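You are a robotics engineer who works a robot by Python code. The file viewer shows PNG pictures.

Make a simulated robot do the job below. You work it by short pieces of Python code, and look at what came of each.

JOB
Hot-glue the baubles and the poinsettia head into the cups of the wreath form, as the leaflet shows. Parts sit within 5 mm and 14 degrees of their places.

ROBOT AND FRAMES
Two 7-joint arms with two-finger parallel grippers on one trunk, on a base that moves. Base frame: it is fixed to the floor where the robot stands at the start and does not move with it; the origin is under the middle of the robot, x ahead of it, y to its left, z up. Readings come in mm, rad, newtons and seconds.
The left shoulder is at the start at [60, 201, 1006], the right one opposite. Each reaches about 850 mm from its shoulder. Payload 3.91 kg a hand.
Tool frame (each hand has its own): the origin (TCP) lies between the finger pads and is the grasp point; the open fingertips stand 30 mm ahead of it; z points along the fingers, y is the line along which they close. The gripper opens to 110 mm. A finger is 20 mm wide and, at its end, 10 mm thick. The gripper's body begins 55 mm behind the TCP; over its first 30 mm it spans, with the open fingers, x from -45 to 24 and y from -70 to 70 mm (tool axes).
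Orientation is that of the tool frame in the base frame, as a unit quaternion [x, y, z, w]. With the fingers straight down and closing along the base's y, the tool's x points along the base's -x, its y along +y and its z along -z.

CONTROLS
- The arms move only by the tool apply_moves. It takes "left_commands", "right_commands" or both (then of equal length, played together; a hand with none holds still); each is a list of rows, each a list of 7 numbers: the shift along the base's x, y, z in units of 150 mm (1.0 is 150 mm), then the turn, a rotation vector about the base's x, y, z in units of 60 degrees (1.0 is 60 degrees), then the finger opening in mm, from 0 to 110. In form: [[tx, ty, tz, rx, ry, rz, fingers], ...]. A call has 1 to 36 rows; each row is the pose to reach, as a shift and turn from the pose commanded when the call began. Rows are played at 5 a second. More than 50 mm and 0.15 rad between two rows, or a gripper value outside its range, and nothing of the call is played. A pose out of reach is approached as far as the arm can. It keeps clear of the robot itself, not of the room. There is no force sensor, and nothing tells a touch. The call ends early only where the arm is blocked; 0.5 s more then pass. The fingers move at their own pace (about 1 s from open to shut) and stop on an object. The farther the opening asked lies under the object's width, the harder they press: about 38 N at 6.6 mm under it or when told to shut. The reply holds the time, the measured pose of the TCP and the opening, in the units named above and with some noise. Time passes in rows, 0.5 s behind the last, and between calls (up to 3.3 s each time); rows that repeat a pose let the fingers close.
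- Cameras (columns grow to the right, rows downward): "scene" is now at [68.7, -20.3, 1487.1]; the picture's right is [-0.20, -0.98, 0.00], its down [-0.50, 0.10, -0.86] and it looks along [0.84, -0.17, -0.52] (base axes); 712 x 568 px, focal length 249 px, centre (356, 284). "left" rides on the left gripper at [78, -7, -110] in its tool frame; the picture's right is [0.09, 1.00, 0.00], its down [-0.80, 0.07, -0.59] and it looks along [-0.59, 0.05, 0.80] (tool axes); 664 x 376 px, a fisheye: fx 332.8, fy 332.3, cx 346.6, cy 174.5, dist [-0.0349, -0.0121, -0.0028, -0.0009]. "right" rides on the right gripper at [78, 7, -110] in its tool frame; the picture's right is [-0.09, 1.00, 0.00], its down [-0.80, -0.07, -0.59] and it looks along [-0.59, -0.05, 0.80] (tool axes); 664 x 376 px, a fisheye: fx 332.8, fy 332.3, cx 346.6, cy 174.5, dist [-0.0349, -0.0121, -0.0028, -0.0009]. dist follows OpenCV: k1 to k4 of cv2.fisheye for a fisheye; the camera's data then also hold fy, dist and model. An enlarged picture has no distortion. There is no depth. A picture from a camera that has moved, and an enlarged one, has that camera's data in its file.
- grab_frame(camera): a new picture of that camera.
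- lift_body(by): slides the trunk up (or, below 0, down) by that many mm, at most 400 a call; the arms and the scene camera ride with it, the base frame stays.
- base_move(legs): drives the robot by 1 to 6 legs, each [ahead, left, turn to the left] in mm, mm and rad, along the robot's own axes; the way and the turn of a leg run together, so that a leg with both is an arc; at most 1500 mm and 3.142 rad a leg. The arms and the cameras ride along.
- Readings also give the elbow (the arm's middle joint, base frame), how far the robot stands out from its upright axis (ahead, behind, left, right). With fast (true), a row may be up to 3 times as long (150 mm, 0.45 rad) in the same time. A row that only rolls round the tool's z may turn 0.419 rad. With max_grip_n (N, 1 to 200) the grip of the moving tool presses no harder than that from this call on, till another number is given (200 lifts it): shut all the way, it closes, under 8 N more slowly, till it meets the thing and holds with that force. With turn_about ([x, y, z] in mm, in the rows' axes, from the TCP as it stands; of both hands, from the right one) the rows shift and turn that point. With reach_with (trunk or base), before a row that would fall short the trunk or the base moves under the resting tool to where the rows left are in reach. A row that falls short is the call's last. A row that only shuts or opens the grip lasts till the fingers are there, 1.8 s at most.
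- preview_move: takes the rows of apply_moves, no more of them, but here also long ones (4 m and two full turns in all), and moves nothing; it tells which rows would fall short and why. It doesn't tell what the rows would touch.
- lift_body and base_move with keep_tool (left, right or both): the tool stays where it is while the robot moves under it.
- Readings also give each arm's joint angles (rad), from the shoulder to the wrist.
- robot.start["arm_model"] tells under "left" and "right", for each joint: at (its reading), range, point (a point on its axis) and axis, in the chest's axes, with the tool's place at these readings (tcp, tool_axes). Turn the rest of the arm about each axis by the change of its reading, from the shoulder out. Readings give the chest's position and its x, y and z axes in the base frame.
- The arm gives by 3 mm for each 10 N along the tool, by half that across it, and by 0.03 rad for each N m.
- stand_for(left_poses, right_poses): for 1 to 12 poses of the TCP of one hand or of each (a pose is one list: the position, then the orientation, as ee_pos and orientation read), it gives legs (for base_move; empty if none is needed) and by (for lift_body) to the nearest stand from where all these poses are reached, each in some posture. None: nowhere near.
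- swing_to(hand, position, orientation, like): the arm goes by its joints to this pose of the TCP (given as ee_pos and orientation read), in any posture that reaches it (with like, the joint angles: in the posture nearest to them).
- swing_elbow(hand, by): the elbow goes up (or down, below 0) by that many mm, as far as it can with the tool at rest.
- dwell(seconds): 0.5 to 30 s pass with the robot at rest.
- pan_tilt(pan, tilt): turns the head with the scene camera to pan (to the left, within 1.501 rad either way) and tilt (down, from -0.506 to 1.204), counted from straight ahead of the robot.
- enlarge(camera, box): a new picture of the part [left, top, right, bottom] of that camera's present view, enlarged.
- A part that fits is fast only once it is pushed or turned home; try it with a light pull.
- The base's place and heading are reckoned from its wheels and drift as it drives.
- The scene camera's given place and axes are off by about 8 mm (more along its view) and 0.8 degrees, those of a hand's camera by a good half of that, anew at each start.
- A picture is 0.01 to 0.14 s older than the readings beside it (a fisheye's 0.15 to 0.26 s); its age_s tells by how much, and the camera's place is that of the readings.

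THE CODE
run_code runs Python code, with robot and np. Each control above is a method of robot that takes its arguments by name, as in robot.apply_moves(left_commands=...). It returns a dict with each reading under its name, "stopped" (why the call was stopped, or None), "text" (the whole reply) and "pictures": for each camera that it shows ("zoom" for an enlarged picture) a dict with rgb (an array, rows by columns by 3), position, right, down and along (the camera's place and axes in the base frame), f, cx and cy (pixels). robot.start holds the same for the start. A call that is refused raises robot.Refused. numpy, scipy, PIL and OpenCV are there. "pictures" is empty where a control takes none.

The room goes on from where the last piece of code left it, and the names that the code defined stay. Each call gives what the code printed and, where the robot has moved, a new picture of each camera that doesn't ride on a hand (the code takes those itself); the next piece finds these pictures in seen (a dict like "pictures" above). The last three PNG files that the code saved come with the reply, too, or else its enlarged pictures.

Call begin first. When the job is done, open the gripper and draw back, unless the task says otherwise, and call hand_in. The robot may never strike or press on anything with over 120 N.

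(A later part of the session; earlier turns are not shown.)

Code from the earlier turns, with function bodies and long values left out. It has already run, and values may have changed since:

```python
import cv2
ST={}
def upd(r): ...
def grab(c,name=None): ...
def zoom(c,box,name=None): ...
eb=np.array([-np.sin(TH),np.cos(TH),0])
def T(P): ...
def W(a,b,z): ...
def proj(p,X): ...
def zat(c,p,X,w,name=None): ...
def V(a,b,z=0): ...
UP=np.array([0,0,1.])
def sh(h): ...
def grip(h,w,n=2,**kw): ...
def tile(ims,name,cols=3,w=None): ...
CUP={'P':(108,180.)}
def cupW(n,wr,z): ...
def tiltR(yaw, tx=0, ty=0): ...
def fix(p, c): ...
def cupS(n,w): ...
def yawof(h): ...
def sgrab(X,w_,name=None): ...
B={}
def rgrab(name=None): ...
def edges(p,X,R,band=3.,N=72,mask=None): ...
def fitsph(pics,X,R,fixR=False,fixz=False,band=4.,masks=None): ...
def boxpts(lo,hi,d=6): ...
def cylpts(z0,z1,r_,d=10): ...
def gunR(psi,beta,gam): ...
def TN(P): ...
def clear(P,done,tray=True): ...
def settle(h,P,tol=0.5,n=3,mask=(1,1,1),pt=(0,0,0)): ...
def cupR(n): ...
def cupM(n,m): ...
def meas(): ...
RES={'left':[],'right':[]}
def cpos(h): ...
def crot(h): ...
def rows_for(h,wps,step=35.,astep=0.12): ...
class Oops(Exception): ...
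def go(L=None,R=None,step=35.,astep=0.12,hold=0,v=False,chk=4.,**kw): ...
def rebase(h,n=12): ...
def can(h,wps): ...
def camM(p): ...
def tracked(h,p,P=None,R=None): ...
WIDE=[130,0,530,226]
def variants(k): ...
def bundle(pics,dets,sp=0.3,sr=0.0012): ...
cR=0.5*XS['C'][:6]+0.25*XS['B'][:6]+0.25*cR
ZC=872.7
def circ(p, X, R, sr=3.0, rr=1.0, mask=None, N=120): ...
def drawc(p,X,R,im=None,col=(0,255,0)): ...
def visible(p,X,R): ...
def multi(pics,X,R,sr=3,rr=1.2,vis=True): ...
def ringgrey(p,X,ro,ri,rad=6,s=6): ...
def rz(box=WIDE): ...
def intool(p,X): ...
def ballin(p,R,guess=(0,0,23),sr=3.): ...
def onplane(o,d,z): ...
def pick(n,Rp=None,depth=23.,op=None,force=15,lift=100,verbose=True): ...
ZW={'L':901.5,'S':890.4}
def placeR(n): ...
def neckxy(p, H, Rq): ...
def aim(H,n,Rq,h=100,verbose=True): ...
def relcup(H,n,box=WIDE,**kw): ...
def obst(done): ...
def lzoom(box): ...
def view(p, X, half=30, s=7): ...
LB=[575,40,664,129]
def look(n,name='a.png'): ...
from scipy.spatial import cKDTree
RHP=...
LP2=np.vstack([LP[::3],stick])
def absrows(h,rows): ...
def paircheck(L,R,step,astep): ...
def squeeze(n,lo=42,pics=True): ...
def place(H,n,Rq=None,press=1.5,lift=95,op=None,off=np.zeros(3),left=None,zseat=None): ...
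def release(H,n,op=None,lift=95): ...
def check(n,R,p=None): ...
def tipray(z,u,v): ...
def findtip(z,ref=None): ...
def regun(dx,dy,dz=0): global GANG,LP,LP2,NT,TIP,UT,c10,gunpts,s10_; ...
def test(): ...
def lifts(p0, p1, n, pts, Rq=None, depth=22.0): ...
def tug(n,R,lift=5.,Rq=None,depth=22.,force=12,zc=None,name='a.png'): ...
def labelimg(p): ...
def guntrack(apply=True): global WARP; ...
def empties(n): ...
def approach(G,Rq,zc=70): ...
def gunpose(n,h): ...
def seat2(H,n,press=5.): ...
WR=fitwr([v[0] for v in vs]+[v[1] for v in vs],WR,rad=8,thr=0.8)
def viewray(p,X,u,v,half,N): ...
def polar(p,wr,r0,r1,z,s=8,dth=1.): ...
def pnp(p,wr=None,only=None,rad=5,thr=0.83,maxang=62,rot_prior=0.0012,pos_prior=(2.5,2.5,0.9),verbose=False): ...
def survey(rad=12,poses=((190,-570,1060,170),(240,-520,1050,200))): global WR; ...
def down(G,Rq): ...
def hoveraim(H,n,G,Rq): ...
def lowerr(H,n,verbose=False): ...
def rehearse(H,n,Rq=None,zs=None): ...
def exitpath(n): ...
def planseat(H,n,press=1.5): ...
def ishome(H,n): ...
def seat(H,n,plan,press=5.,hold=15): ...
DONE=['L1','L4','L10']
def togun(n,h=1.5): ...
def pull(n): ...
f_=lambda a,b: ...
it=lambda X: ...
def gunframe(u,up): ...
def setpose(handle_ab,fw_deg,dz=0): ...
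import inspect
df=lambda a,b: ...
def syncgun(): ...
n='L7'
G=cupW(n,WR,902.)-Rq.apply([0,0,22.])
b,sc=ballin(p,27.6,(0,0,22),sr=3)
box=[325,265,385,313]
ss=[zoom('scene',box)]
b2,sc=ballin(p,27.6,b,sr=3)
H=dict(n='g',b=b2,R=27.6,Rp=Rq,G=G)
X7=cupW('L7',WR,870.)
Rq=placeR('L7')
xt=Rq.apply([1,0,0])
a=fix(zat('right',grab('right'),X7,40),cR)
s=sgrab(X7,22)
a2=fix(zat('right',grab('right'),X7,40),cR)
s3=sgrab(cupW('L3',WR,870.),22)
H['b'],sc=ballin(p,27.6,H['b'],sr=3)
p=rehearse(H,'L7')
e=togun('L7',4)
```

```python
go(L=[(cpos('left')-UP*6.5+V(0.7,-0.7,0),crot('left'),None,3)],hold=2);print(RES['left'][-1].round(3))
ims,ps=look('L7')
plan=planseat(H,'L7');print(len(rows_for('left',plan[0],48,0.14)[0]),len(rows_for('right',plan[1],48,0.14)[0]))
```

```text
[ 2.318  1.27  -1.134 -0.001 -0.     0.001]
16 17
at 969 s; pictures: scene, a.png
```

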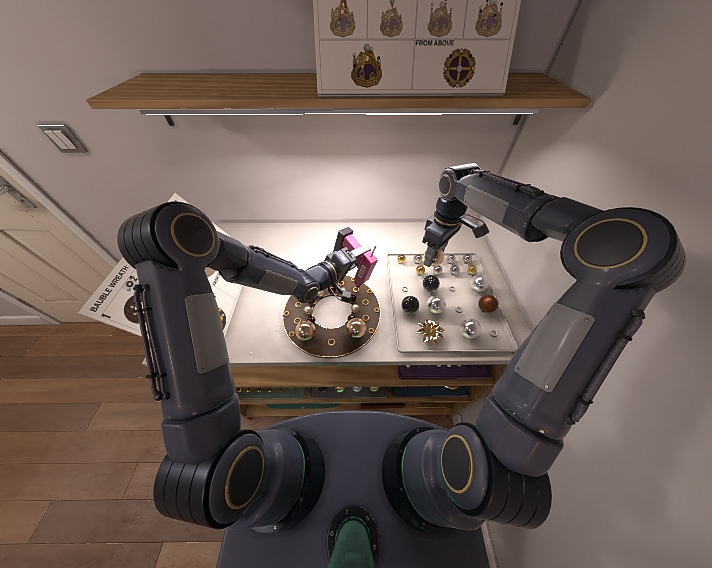

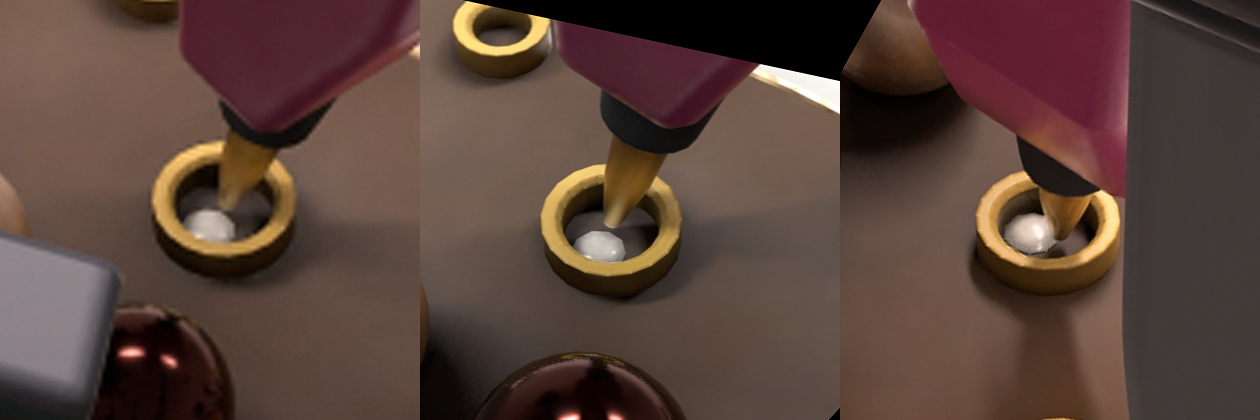

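```python
def pull2(n,secs,film=True):
    X=cupW(n,WR,ZC);pr=grab('right');u,v=proj(fix(pr,cR),X) if False else proj(pr,X)
    ims=[];t0=ST['time_s']
    w1=grip('left',40,1,max_grip_n=200);ts=[ST['time_s']]
    if film: ims.append(view(lzoom(LB),X,14,15))
    while ST['time_s']-t0<secs:
        upd(robot.dwell(seconds=0.5));ts.append(ST['time_s'])
        if film: ims.append(view(lzoom(LB),X,14,15))
    w1=ST['left_grip_width']
    c=round(w1+3.6,1); w2=grip('left',c,1)
    for i in range(3):
        if w2>=c-0.3: break
        upd(robot.dwell(seconds=0.5));w2=ST['left_grip_width']
    print('  pull: t0',t0,ts,'squeezed',w1,'asked',c,'now',w2,'t',ST['time_s'])
    if not(c-0.3<=w2<61): raise Oops('trigger/grip state')
    if film: ims.append(view(lzoom(LB),X,14,15))
    return ims,w2
def seat2(H,n,plan,w2,press=5.,hold=4):
    sn=round(min(w2-3.3,54.5),1)
    Lw=[(None,None,sn)]+list(plan[0]);Rw=[(None,None)]+list(plan[1])
    go(L=Lw,R=Rw,step=48,astep=0.14,hold=0,chk=12,max_grip_n=10)
    print('  left grip',ST['left_grip_width'],'right',ST['right_grip_width'])
    Rq=H['Rq']
    if not ishome(H,n):
        G=H['Gs'];go(R=[(G+UP*12,Rq,None,12)],chk=9);G,p=hoveraim(H,n,G,Rq);H['Gs']=G
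        go(R=down(G,Rq)[2:]+[(G+UP*6.5,Rq),(G-UP*1.5,Rq,None,2.7)],chk=12)
        if not ishome(H,n): go(R=[(G+UP*10,Rq)],chk=9);raise Oops('blocked twice')
    go(R=[(H['Gs']-UP*press,Rq,None,2.)],chk=14);print('  press lag',RES['right'][-1][2].round(1))
    upd(robot.dwell(seconds=hold))
ims,w2=pull2('L7',3.2)
tile(ims,'a.png',4)
seat2(H,'L7',plan,w2)
im=release(H,'L7');print(ST['time_s']);r_=guntrack()
```

```text
pull: t0 969.3 [970.4, 970.9, 971.4, 971.9, 972.5] squeezed 53.9 asked 57.5 now 58.1 t 973.2
  left grip 57.0 right 54.6
  seat t 978.0 lag 7.1 slip [ 0.2  0.1 -0.8] cam [  3.2  -0.1 906. ] 2 BLOCKED
  hover corr [-3.3  0.8] cup off model [-0.6 -0. ] score 0.95
  seat t 982.0 lag 1.6 slip [ 0.1  0.2 -0.8] cam [ -0.8   0.2 901.3] 2 HOME
  press lag 5.0
  released, moved [ 1.6 -1.7 -1.5]
  check L7 off [ 3.7 -0.6 -8.2] on plane [ 1.6 -2.2] cups 7 score 0.77
989.7
  gun tip [ 60.4 112.9   6.2] turn 1.1 cc 0.903 was [ 58.  114.    6.2]
at 990 s; pictures: scene, a.png
```

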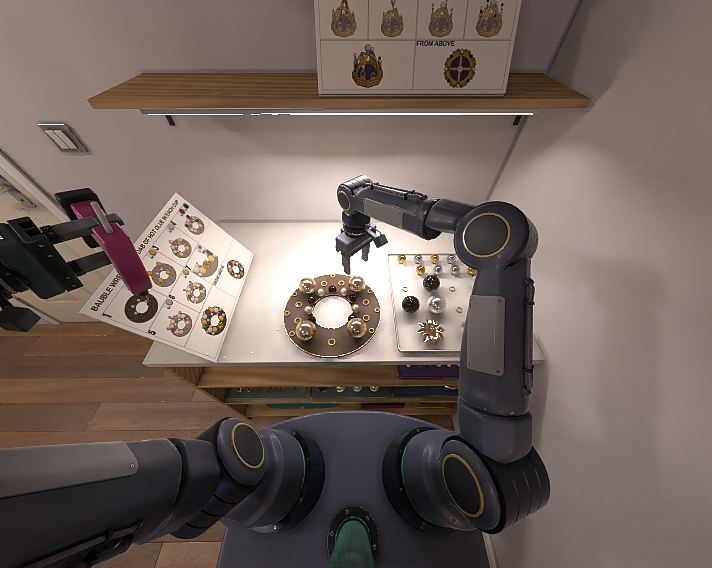

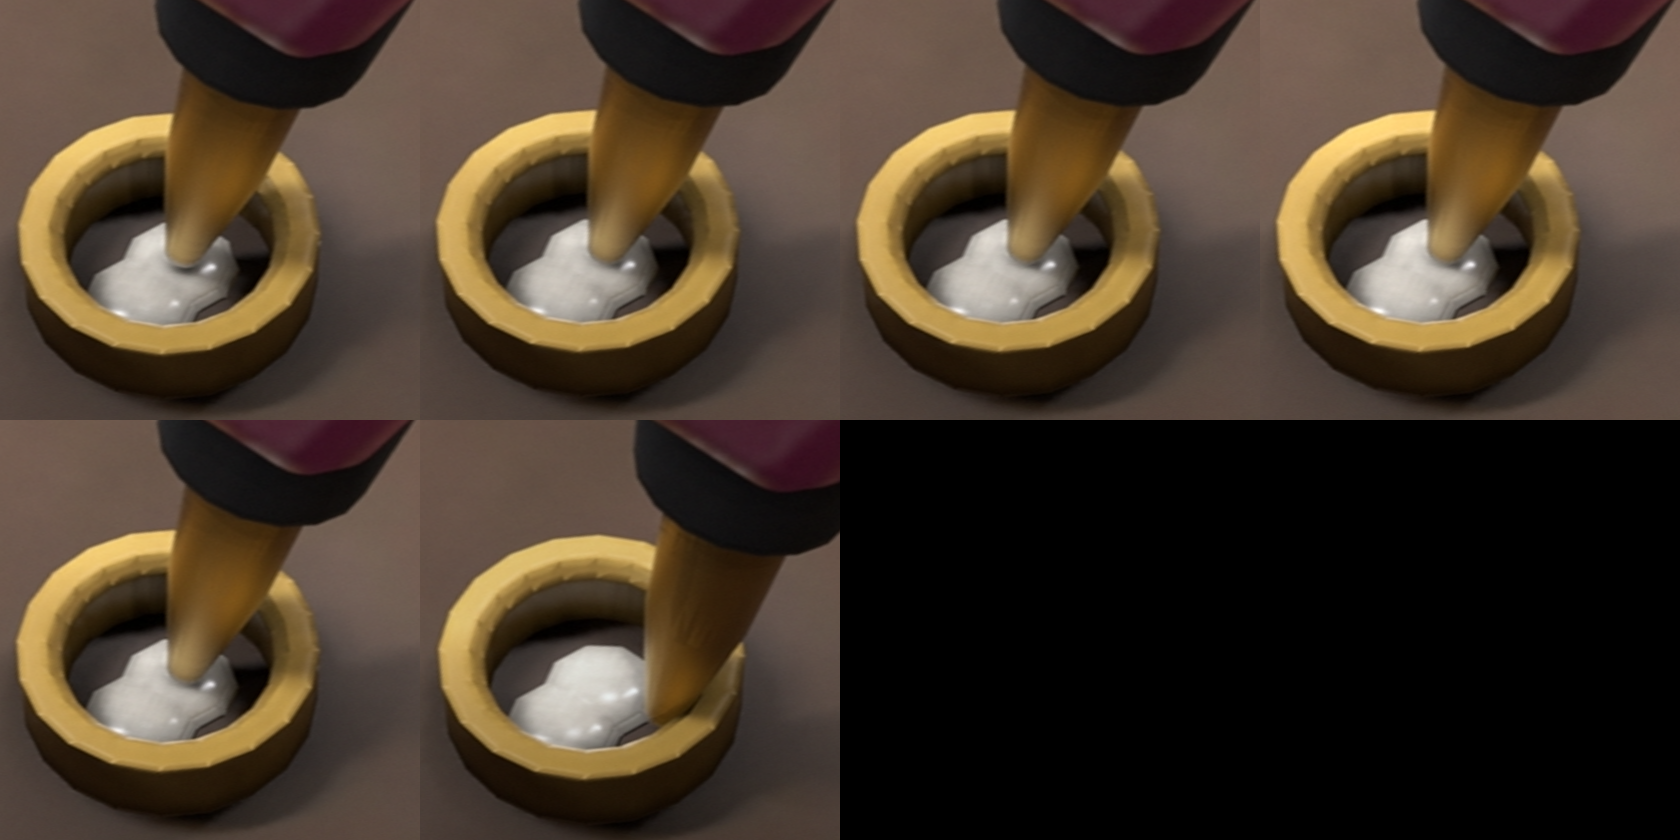

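```python
ps=survey()
upd(robot.dwell(seconds=30));upd(robot.dwell(seconds=25))
go(R=[(W(220,-580,1040),tiltR(200))])
tg=tug('L7',27.6)
```

```text
wreath [ 171.31 -512.88    2.6 ] n 41 rms 0.64
  shift [-0.05  0.45 -0.17]
L7 tug lag -0.4 t 1059.0
at 1059 s; pictures: scene, a.png
```

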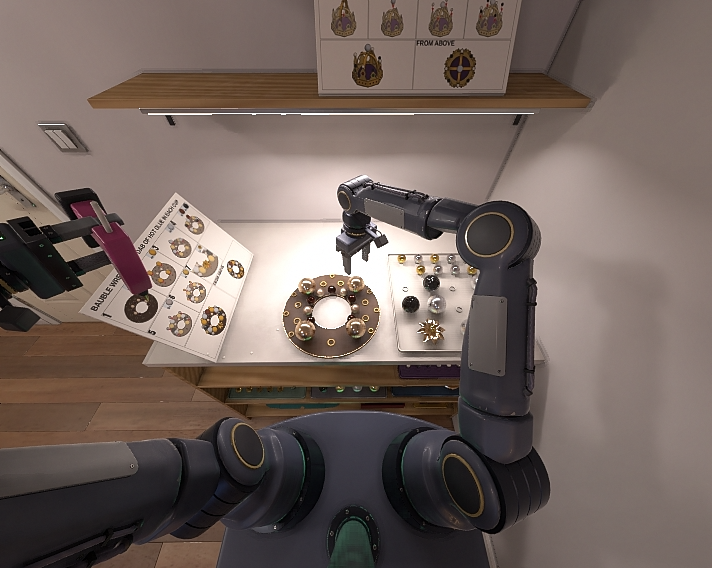

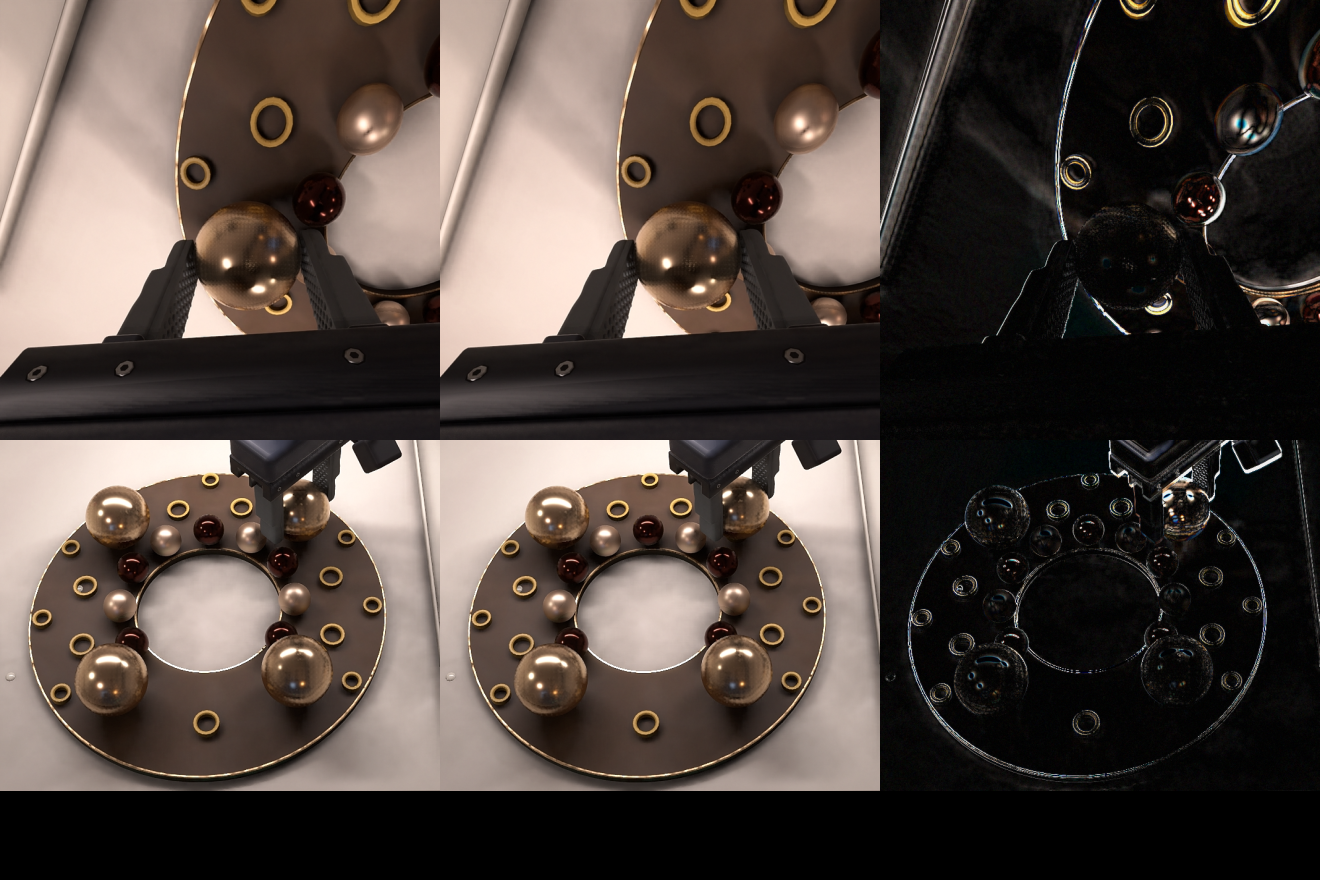

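```python
def tanR(n):
    th=CUP[n][1]+WR[2]; y=th if 90<=th%360<=270 else th+180
    return tiltR(y%360)
def nudge(n,R,Rq=None,push=4.,sgn=1,name='a.png',gap=5.,depth=24.,zc=None):
    Rq=tanR(n) if Rq is None else Rq; X=cupW(n,WR,(zc or ZW[n[0]])+0.5);G=X-Rq.apply([0,0,depth])
    go(R=[(G+UP*95,Rq,2*R+2*gap+2),(G+UP*30,Rq,None,25),(G,Rq,None,10)],hold=2)
    p=rz();b,sc=ballin(p,R,(0,0,depth),sr=3.5);w_=ST['right_grip_width'];yv=Rq.apply([0,1,0])*sgn
    free=w_/2-R+sgn*b[1]
    box=[275,265,395,361]
    s0=zoom('scene',box);p0=zoom('right',WIDE)
    go(R=[(G+yv*(free+push),Rq,None,1.)],hold=1,chk=9);s1_=zoom('scene',box);p1=zoom('right',WIDE)
    go(R=[(G,Rq,None,1.)],hold=2,chk=9);s2=zoom('scene',box)
    go(R=[(G+UP*15,Rq,None,8),(G+UP*105,Rq,None,30)],hold=1)
    tile([p0,p1,df(p0,p1),s1_,df(s0,s1_),df(s0,s2)],name,3,w=500)
    print(n,'nudge: free',round(free,1),'t',ST['time_s']);return s0,s1_,s2
ps=survey()
go(R=[(W(130,-580,1040),tiltR(180))])
nd=nudge('L10',27.6)
```

```text
wreath [ 169.56 -510.69    2.84] n 40 rms 0.26
  shift [-1.74  2.18  0.24]
L10 nudge: free 5.4 t 1074.3
at 1074 s; pictures: scene, a.png
```

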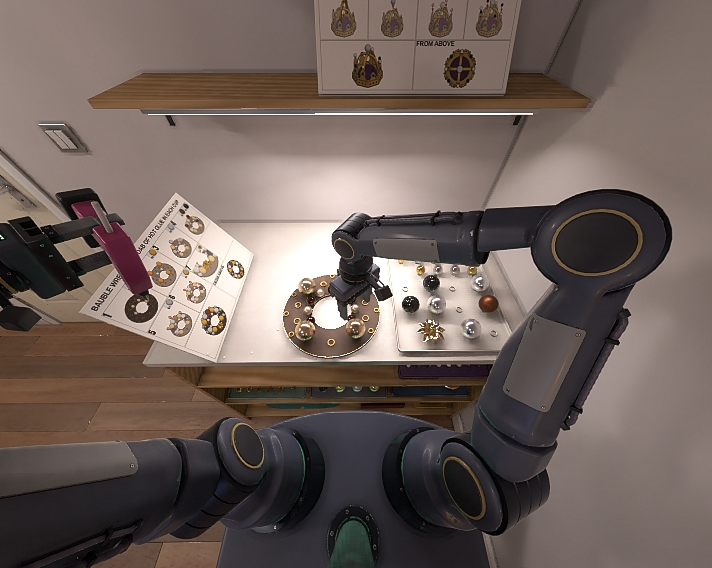

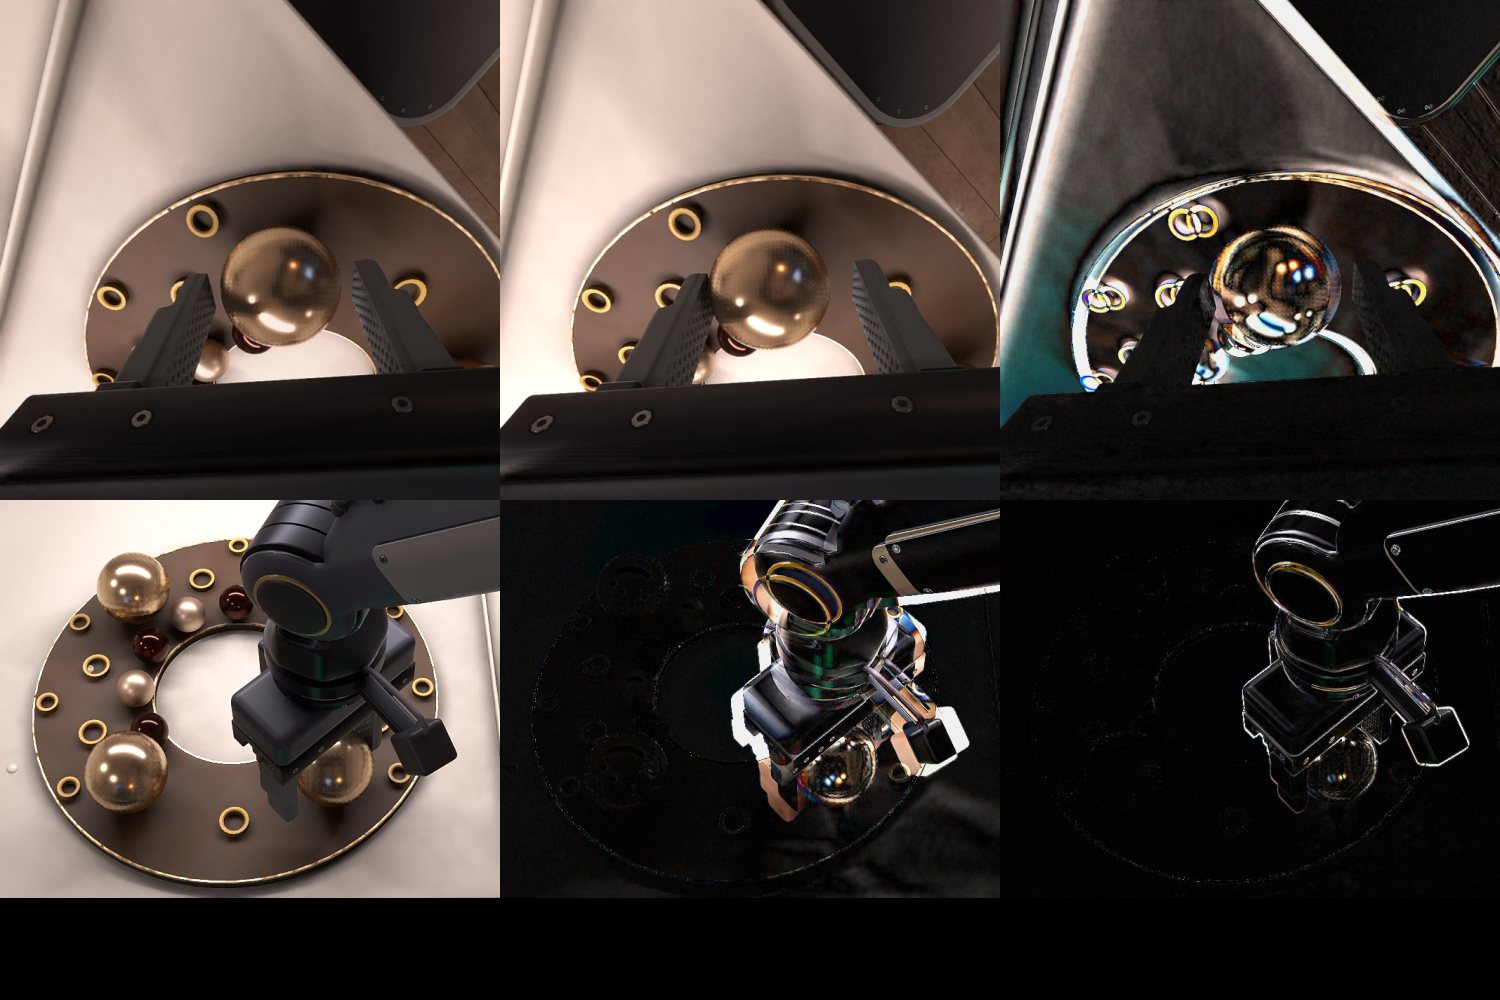

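```python
def rehearse2(H,n,Rq=None,zs=None,its=3):
    Rq=placeR(n) if Rq is None else Rq; G=cupW(n,WR,zs or ZW[n[0]])-Rq.apply(H['b'])
    gpts=np.vstack([g_[0]+g_[1].apply(LP2) for g_ in (gunpose(n,0),gunpose(n,40),gunpose(n,85))])
    for side in range(130,450,10):
        SB=G-eb*side+UP*125;c=cKDTree(SB+Rq.apply(RHP)).query(gpts)[0].min()
        if c>75: break
    go(R=[(SB,Rq)],hold=1,step=45)
    for it in range(its):
        go(R=down(G,Rq),hold=3,step=48,chk=6)
        e,k_=lowerr(H,n);print('  rehearsal side',side,'low',None if e is None else e.round(1),k_)
        if not k_:
            G,p=hoveraim(H,n,G,Rq);e=np.zeros(3)
        assert np.hypot(e[0],e[1])<5
        G=G-V(e[0],e[1])
        go(R=[(G+UP*30,Rq,None,20),(G+UP*125,Rq,None,45),(SB,Rq,None,45)],hold=1)
        if np.hypot(e[0],e[1])<0.7: break
    H.update(Gs=G,Rq=Rq,SB=SB)
def liftoff(n):
    B['tmp']=[cupW(n,WR,902.),27.6]
    go(R=[(cupW(n,WR,1030.),placeR(n))])
    H=pick('tmp',Rp=placeR(n),depth=22,op=66);B.pop('tmp');DONE.remove(n);return H
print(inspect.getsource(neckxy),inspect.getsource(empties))
H=liftoff('L10')
rehearse2(H,'L10')
syncgun();togun('L10',2.5);ims,ps=look('L10');r_=guntrack()
```

```text
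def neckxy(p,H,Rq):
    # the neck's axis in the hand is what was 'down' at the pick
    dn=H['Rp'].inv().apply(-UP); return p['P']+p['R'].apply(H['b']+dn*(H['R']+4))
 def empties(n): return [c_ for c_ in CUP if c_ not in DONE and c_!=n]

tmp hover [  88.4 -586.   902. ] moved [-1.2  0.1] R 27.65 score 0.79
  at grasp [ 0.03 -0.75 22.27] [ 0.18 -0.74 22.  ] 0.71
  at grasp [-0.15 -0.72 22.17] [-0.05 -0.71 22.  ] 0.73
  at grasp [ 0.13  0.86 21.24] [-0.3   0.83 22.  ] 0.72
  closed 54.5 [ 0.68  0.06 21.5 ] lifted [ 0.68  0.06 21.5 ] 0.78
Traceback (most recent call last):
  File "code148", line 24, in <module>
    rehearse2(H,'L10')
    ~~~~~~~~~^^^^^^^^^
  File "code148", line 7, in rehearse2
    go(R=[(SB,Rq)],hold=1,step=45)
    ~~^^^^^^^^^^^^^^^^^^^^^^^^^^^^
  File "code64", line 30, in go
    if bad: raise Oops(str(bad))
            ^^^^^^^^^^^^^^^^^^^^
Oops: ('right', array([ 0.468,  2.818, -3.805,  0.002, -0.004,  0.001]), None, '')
at 1087 s; pictures: scene, 1285_zoom.png, 1288_zoom.png, 1290_zoom.png
```

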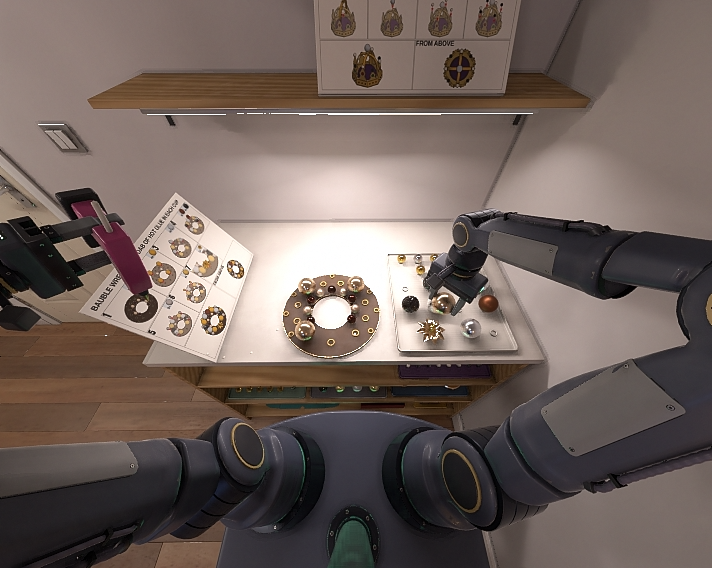

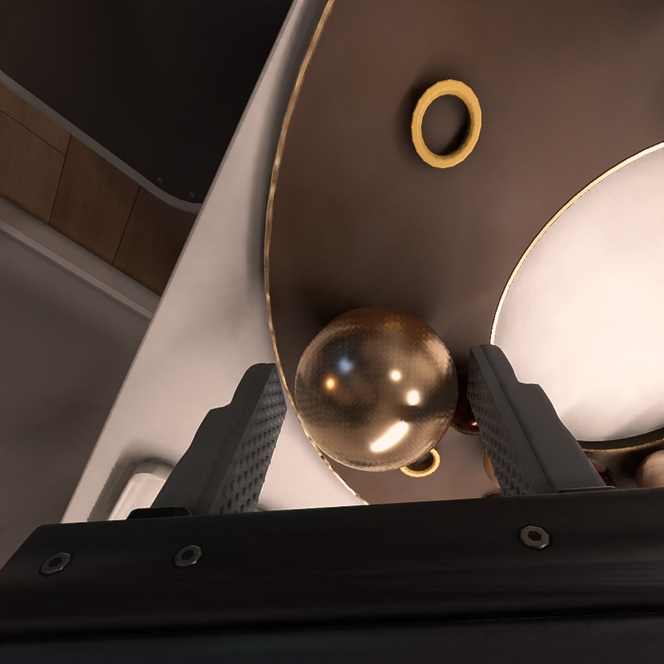

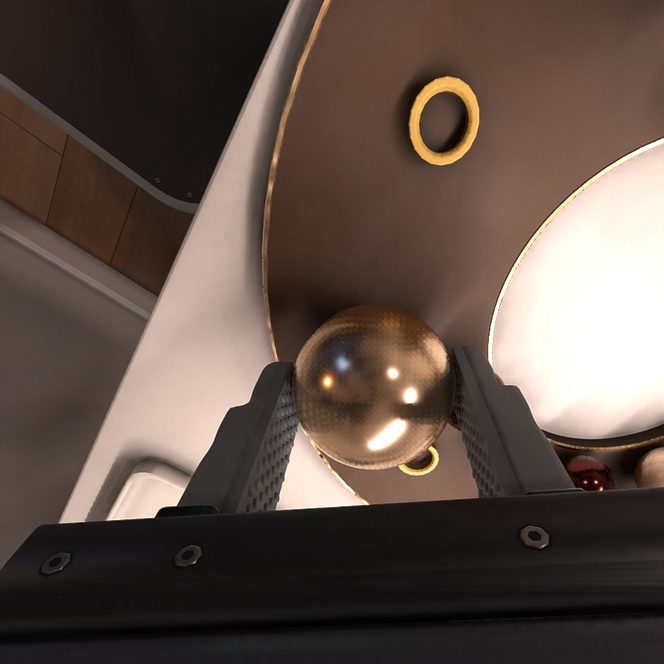

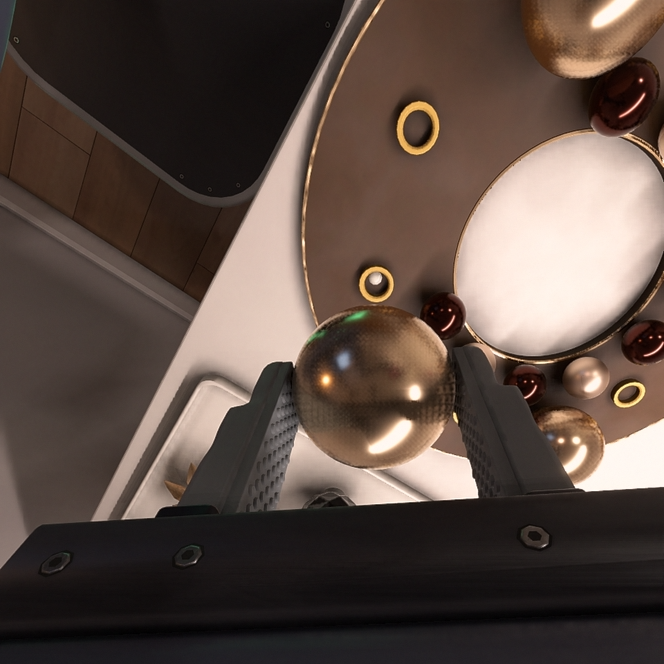

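```python
sh('right');go(R=[(None,None)],hold=1,chk=9);print(RES['right'][-1].round(3));sh('right');print(T(cpos('right')))
```

```text
right t 1087.0 T [  92.2 -804.8 1044.2] grip 54.5 elbowT [-177. -888. 1393.] j [-0.164, 0.209, -0.051, 1.908, -0.384, 1.094, 1.119]
[ 0.368  2.918 -3.805  0.002 -0.004  0.001]
right t 1087.4 T [  92.2 -804.6 1044.2] grip 54.5 elbowT [-177. -888. 1393.] j [-0.164, 0.209, -0.051, 1.906, -0.384, 1.094, 1.121]
[  90.05258851 -806.66104046 1048.00450295]
at 1087 s; pictures: scene
```

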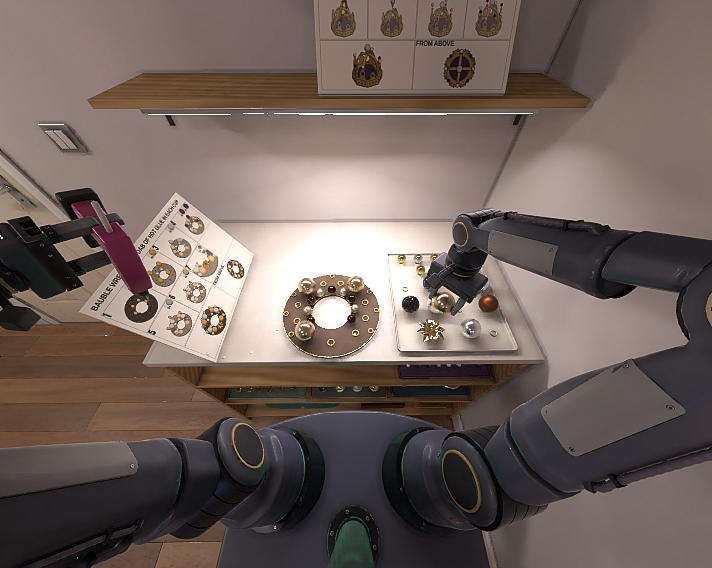

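```python
print(np.array(RES['right'][-32:])[:,:3].round(1))
```

```text
[[ 1.7 -2.  -0.2]
 [ 1.1  0.8  7.1]
 [ 0.  -0.4 -2. ]
 [ 3.3  0.6  1.5]
 [ 0.1 -1.3  1.6]
 [ 0.1 -1.   5. ]
 [ 1.4  0.6  1.2]
 [ 1.3  1.8  0.9]
 [-0.3  0.6  1.5]
 [-1.1  1.3 -0.7]
 [ 1.5 -0.9 -2.1]
 [ 2.  -0.1  0. ]
 [ 2.3 -0.4 -0.1]
 [ 0.7  0.5 -0.4]
 [-0.2  0.7 -0.4]
 [-1.1 -1.1 -1.2]
 [ 0.9  0.5 -0.5]
 [ 0.4  0.7 -0.5]
 [ 1.4  1.8  0.4]
 [ 0.5 -1.3  0.4]
 [ 1.   0.3 -0.9]
 [-0.4  0.1  0.9]
 [ 0.6  1.   0.5]
 [-0.  -0.1  1.4]
 [-0.6 -1.4 -0.7]
 [ 0.2  0.9  0.5]
 [ 0.3 -1.2 -1.2]
 [ 0.9  0.3 -0.5]
 [-0.7 -0.3  0.1]
 [ 0.3  0.1 -1.1]
 [ 0.5  2.8 -3.8]
 [ 0.4  2.9 -3.8]]
at 1087 s; pictures: none, as the robot has not moved
```

```python
for i in range(3):
    r=go(R=[(cpos('right')+eb*60,None)],hold=2,chk=9);print(RES['right'][-1].round(3),ST['right_joint angles'])
print(r['text'][-900:])
```

```text
[-1.436  1.958 -1.205  0.002 -0.004  0.001] [-0.278, 0.265, 0.005, 1.906, -0.384, 1.101, 1.295]
[-0.839  1.597  0.595  0.002 -0.004  0.001] [-0.353, 0.353, 0.096, 1.862, -0.393, 1.115, 1.468]
[-1.243  2.437  0.595  0.002 -0.004  0.001] [-0.466, 0.457, 0.126, 1.785, -0.387, 1.131, 1.607]
time_s: 1090.6
left_ee_pos: [525.4, -43.2, 1262.2]
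left_orientation: [-0.478, 0.614, -0.354, 0.519]
left_grip_width: 57.0
left_joint angles: [0.56, -0.188, -0.391, 1.777, -2.044, -1.459, 2.532]
left_elbow: [330.7, -352.7, 1401.6]
right_ee_pos: [834.8, -363.3, 1048.6]
right_orientation: [0.068, 0.998, 0.001, 0.002]
right_grip_width: 54.5
right_joint angles: [-0.466, 0.457, 0.126, 1.785, -0.387, 1.131, 1.607]
right_elbow: [805.0, -649.7, 1387.6]
right joints allow a turn about the tool's z of: [2.618, -5.236]
trunk travel left (down, up): [-523.0, 67.0]
robot x, y, heading: [501.1, -578.6, 0.675]
stands out: [451.0, 287.0, 574.0, 310.0]
chest position: [502.7, -578.0, 1078.9]
chest axes: [[0.779, 0.6271, -0.0011], [-0.6271, 0.779, -0.0008], [0.0004, 0.0013, 1.0]]
head pan, tilt: [-0.002, 0.901]
at 1091 s; pictures: scene
```

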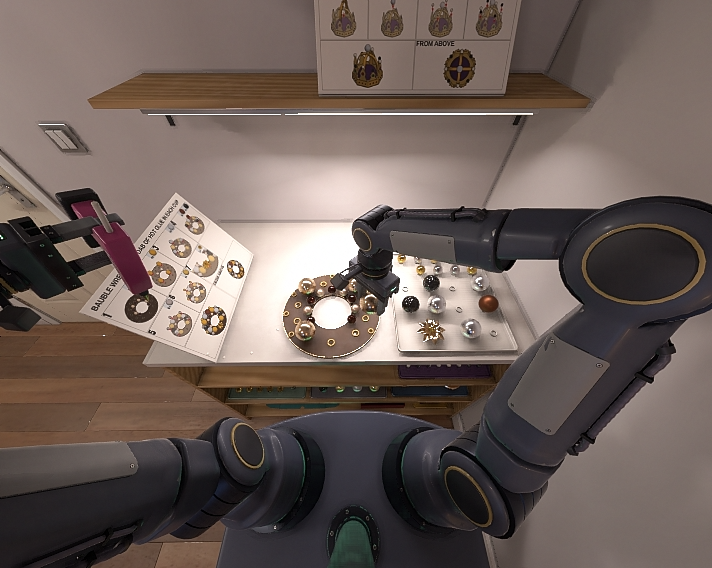

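```python
src=inspect.getsource(rehearse2).replace("go(R=[(SB,Rq)],hold=1,step=45)","go(R=[(SB,Rq)],hold=1,step=45,chk=8)").replace("(SB,Rq,None,45)],hold=1)","(SB,Rq,None,45)],hold=1,chk=8)")
exec(src)
rehearse2(H,'L10')
syncgun();togun('L10',2.5);ims,ps=look('L10');r_=guntrack()
```

```text
rehearsal side 220 low [  3.3   1.3 881. ] 1
  rehearsal side 220 low [ -4.6  -1.3 878.9] 1
  rehearsal side 220 low [  0.7  -0.6 879.3] 1
  gun tip [ 60.6 112.9   6.2] turn 1.2 cc 0.905 was [ 58.  114.    6.2]
  gun tip [ 59.9 113.2   6.2] turn 1.2 cc 0.957 was [ 60.6 112.9   6.2]
at 1113 s; pictures: scene, a.png
```

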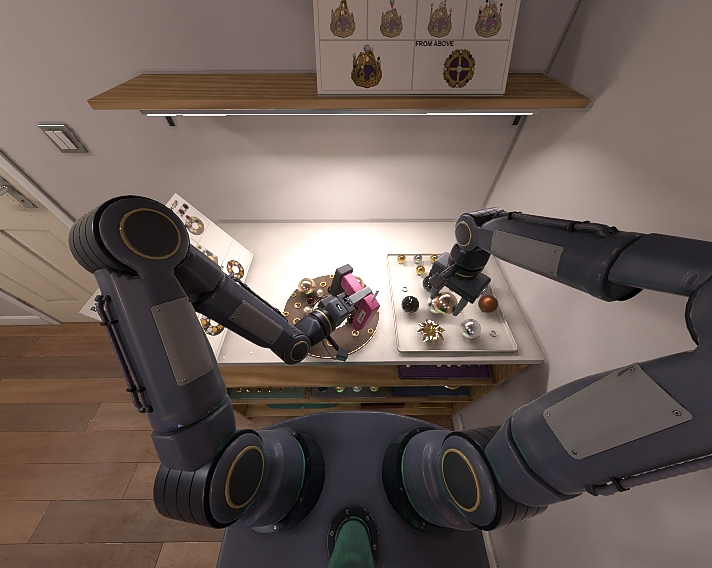

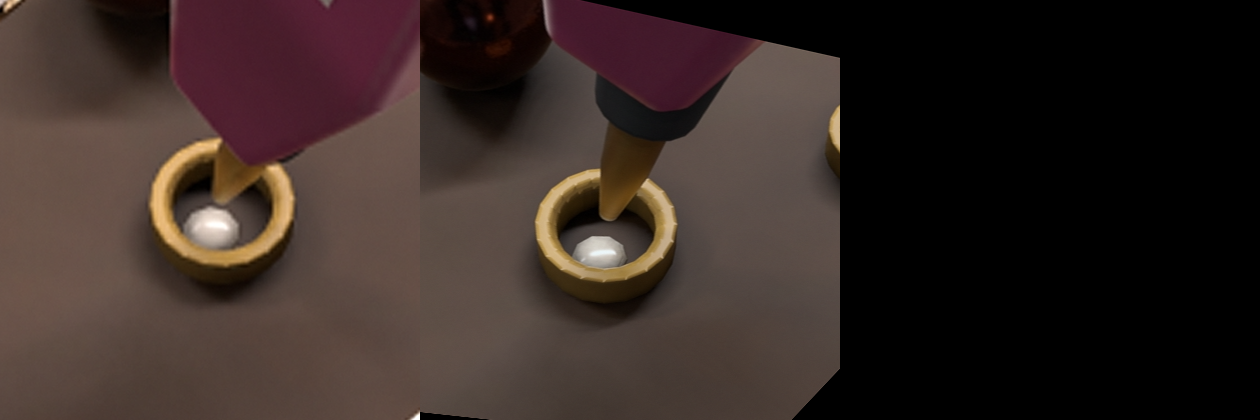

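```python
def pull3(n,film=True):
    X=cupW(n,WR,ZC);ims=[];t0=ST['time_s']
    w1=grip('left',40,1,max_grip_n=200)
    if w1>54.6: w1=grip('left',40,1)
    if film: ims.append(view(lzoom(LB),X,14,15))
    c=round(w1+3.2,1); w2=grip('left',c,1)
    for i in range(3):
        if w2>=c-0.3: break
        upd(robot.dwell(seconds=0.5));w2=ST['left_grip_width']
    print('  pull: t0',t0,'squeezed',w1,'asked',c,'now',w2,'t',ST['time_s'])
    if not(c-0.3<=w2<61): raise Oops('trigger/grip state')
    if film: ims.append(view(lzoom(LB),X,14,15))
    return ims,w2
def plan3(H,n):
    G,Rq=H['Gs'],H['Rq'];Lw=exitpath(n)
    for dl in range(0,16):
        R_=[(None,None)]*dl+down(G,Rq)[:2]+[(G+UP*24,Rq,None,41),(G+UP*8.5,Rq,None,16)];c=paircheck(Lw,R_,48,0.14)
        if c>65: break
    assert c>65,c
    return Lw,R_
def lowloop(H,n,tol=0.9,its=4):
    G,Rq=H['Gs'],H['Rq']
    for it in range(its):
        e,k_=lowerr(H,n);print('   low t',ST['time_s'],None if e is None else e.round(1),k_)
        if not k_ or np.hypot(e[0],e[1])<tol or it==its-1: break
        assert np.hypot(e[0],e[1])<8
        G=G-V(e[0],e[1]);go(R=[(G+UP*8.5,Rq)],chk=9)
    H['Gs']=G
def seat3(H,n,plan,w2,press=3.,hold=3):
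    sn=round(min(w2-3.3,54.5),1)
    Lw=[(None,None,sn)]+list(plan[0]);Rw=[(None,None)]+list(plan[1])
    go(L=Lw,R=Rw,step=48,astep=0.14,hold=0,chk=12,max_grip_n=10)
    Rq=H['Rq']
    for tr in range(3):
        lowloop(H,n);G=H['Gs']
        go(R=[(G-UP*1.5,Rq,None,3.4)],chk=12)
        if ishome(H,n): break
        go(R=[(G+UP*8.5,Rq,None,5)],chk=9)
    else: raise Oops('blocked')
    go(R=[(G-UP*press,Rq,None,2.)],chk=14);print('  press lag',RES['right'][-1][2].round(1),'left grip',ST['left_grip_width'])
    upd(robot.dwell(seconds=hold))
plan=plan3(H,'L10')
ims,w2=pull3('L10')
seat3(H,'L10',plan,w2)
im=release(H,'L10');print(ST['time_s']);r_=guntrack()
tile(ims+[cv2.resize(im,(420,420))],'a.png',3)
```

```text
pull: t0 1112.8 squeezed 53.7 asked 56.9 now 58.0 t 1114.6
   low t 1118.6 [  1.9   0.5 879.4] 1
   low t 1119.2 [ -0.1   0.5 878.2] 1
  seat t 1120.1 lag 2.5 slip [-0.1 -0.1 -0.1] cam [ -0.9   0.4 901.2] 1 HOME
  press lag 4.0 left grip 56.9
  released, moved [-0.9 -0.7 -1.7]
  check L10 off [-0.7  0.5  1.4] on plane [-0.5  0.1] cups 4 score 0.75
1127.0
  gun tip [ 62.8 112.2   6.2] turn 1.9 cc 0.869 was [ 60.6 112.9   6.2]
at 1127 s; pictures: scene, a.png
```

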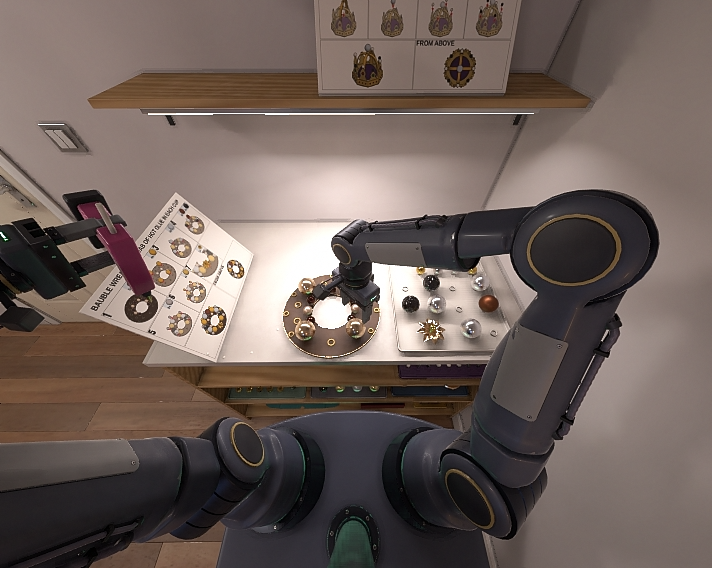

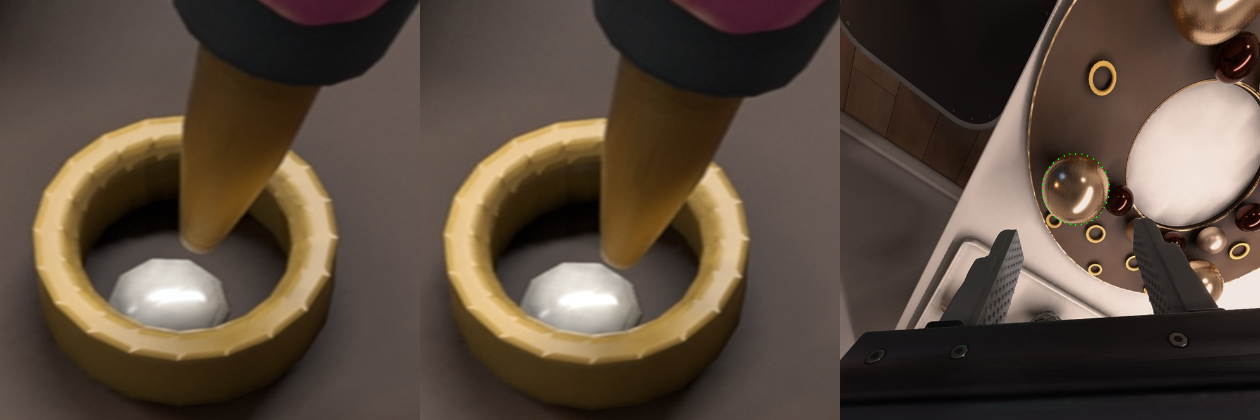

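```python
upd(robot.dwell(seconds=30))
go(R=[(W(130,-580,1040),tiltR(180))],chk=8)
nd=nudge('L10',27.6,push=3.5)
```

```text
L10 nudge: free 7.2 t 1168.8
at 1169 s; pictures: scene, a.png
```

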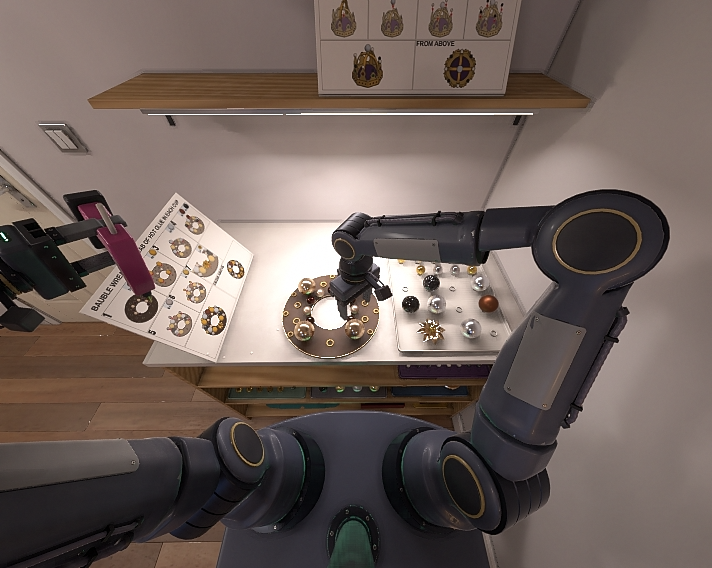

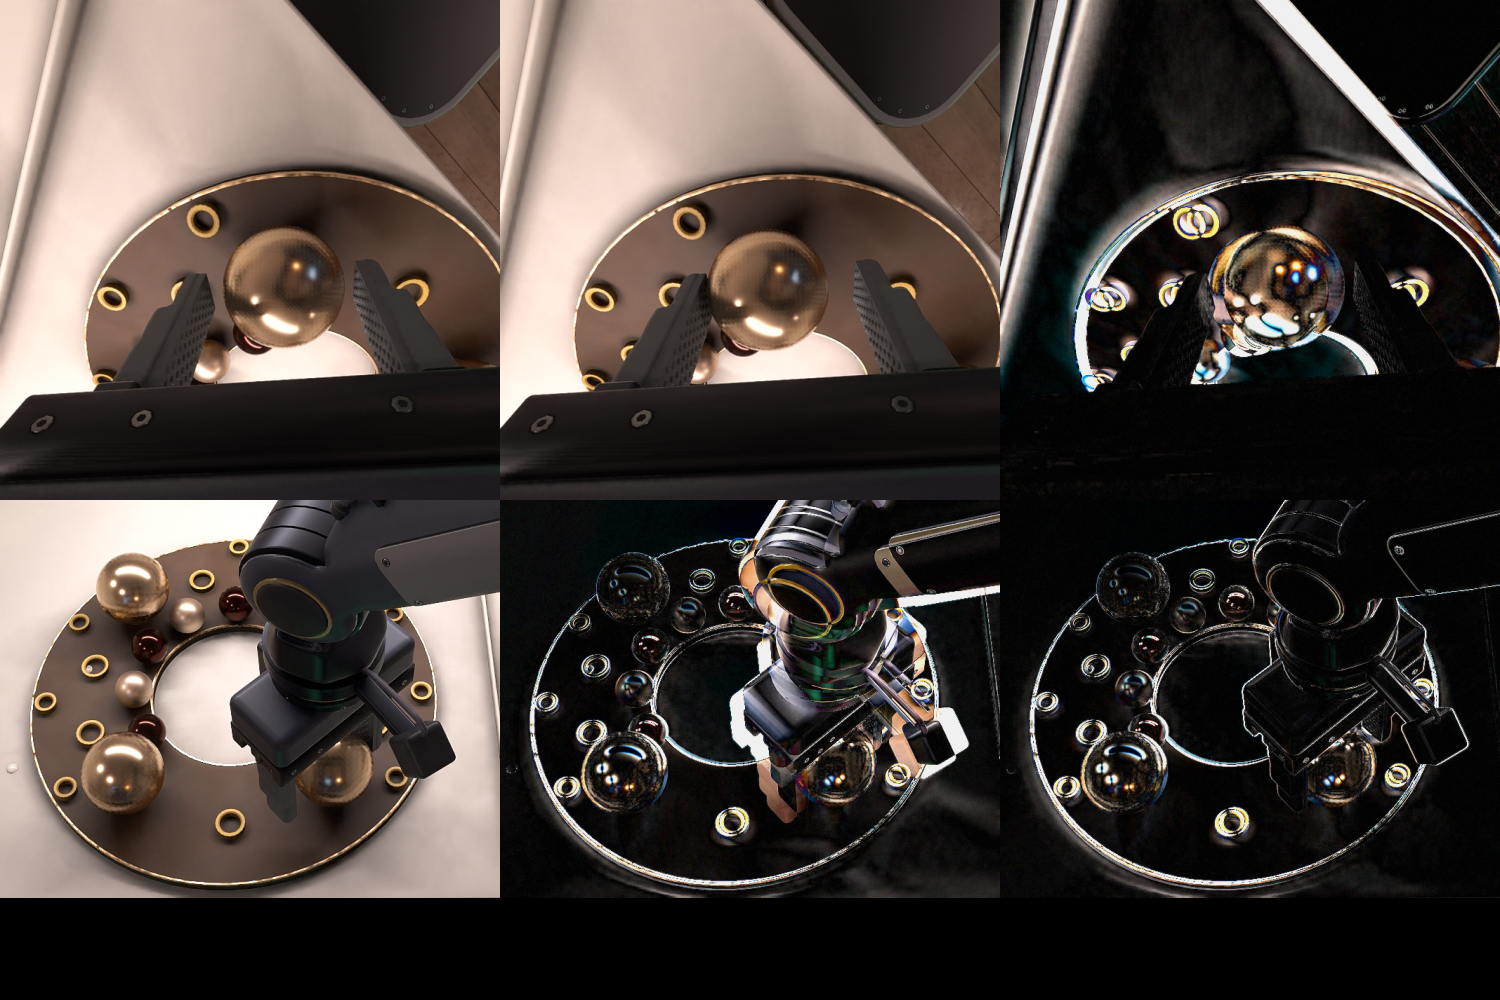

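```python
WR=WR+np.array([-1.2,1.2,-0.8])
nd=nudge('L10',27.6,push=3.0,sgn=-1)
ps=survey()
```

```text
L10 nudge: free 5.3 t 1176.9
wreath [ 169.51 -511.3     2.73] n 40 rms 0.34
  shift [ 1.15 -1.8   0.69]
at 1181 s; pictures: scene, a.png
```

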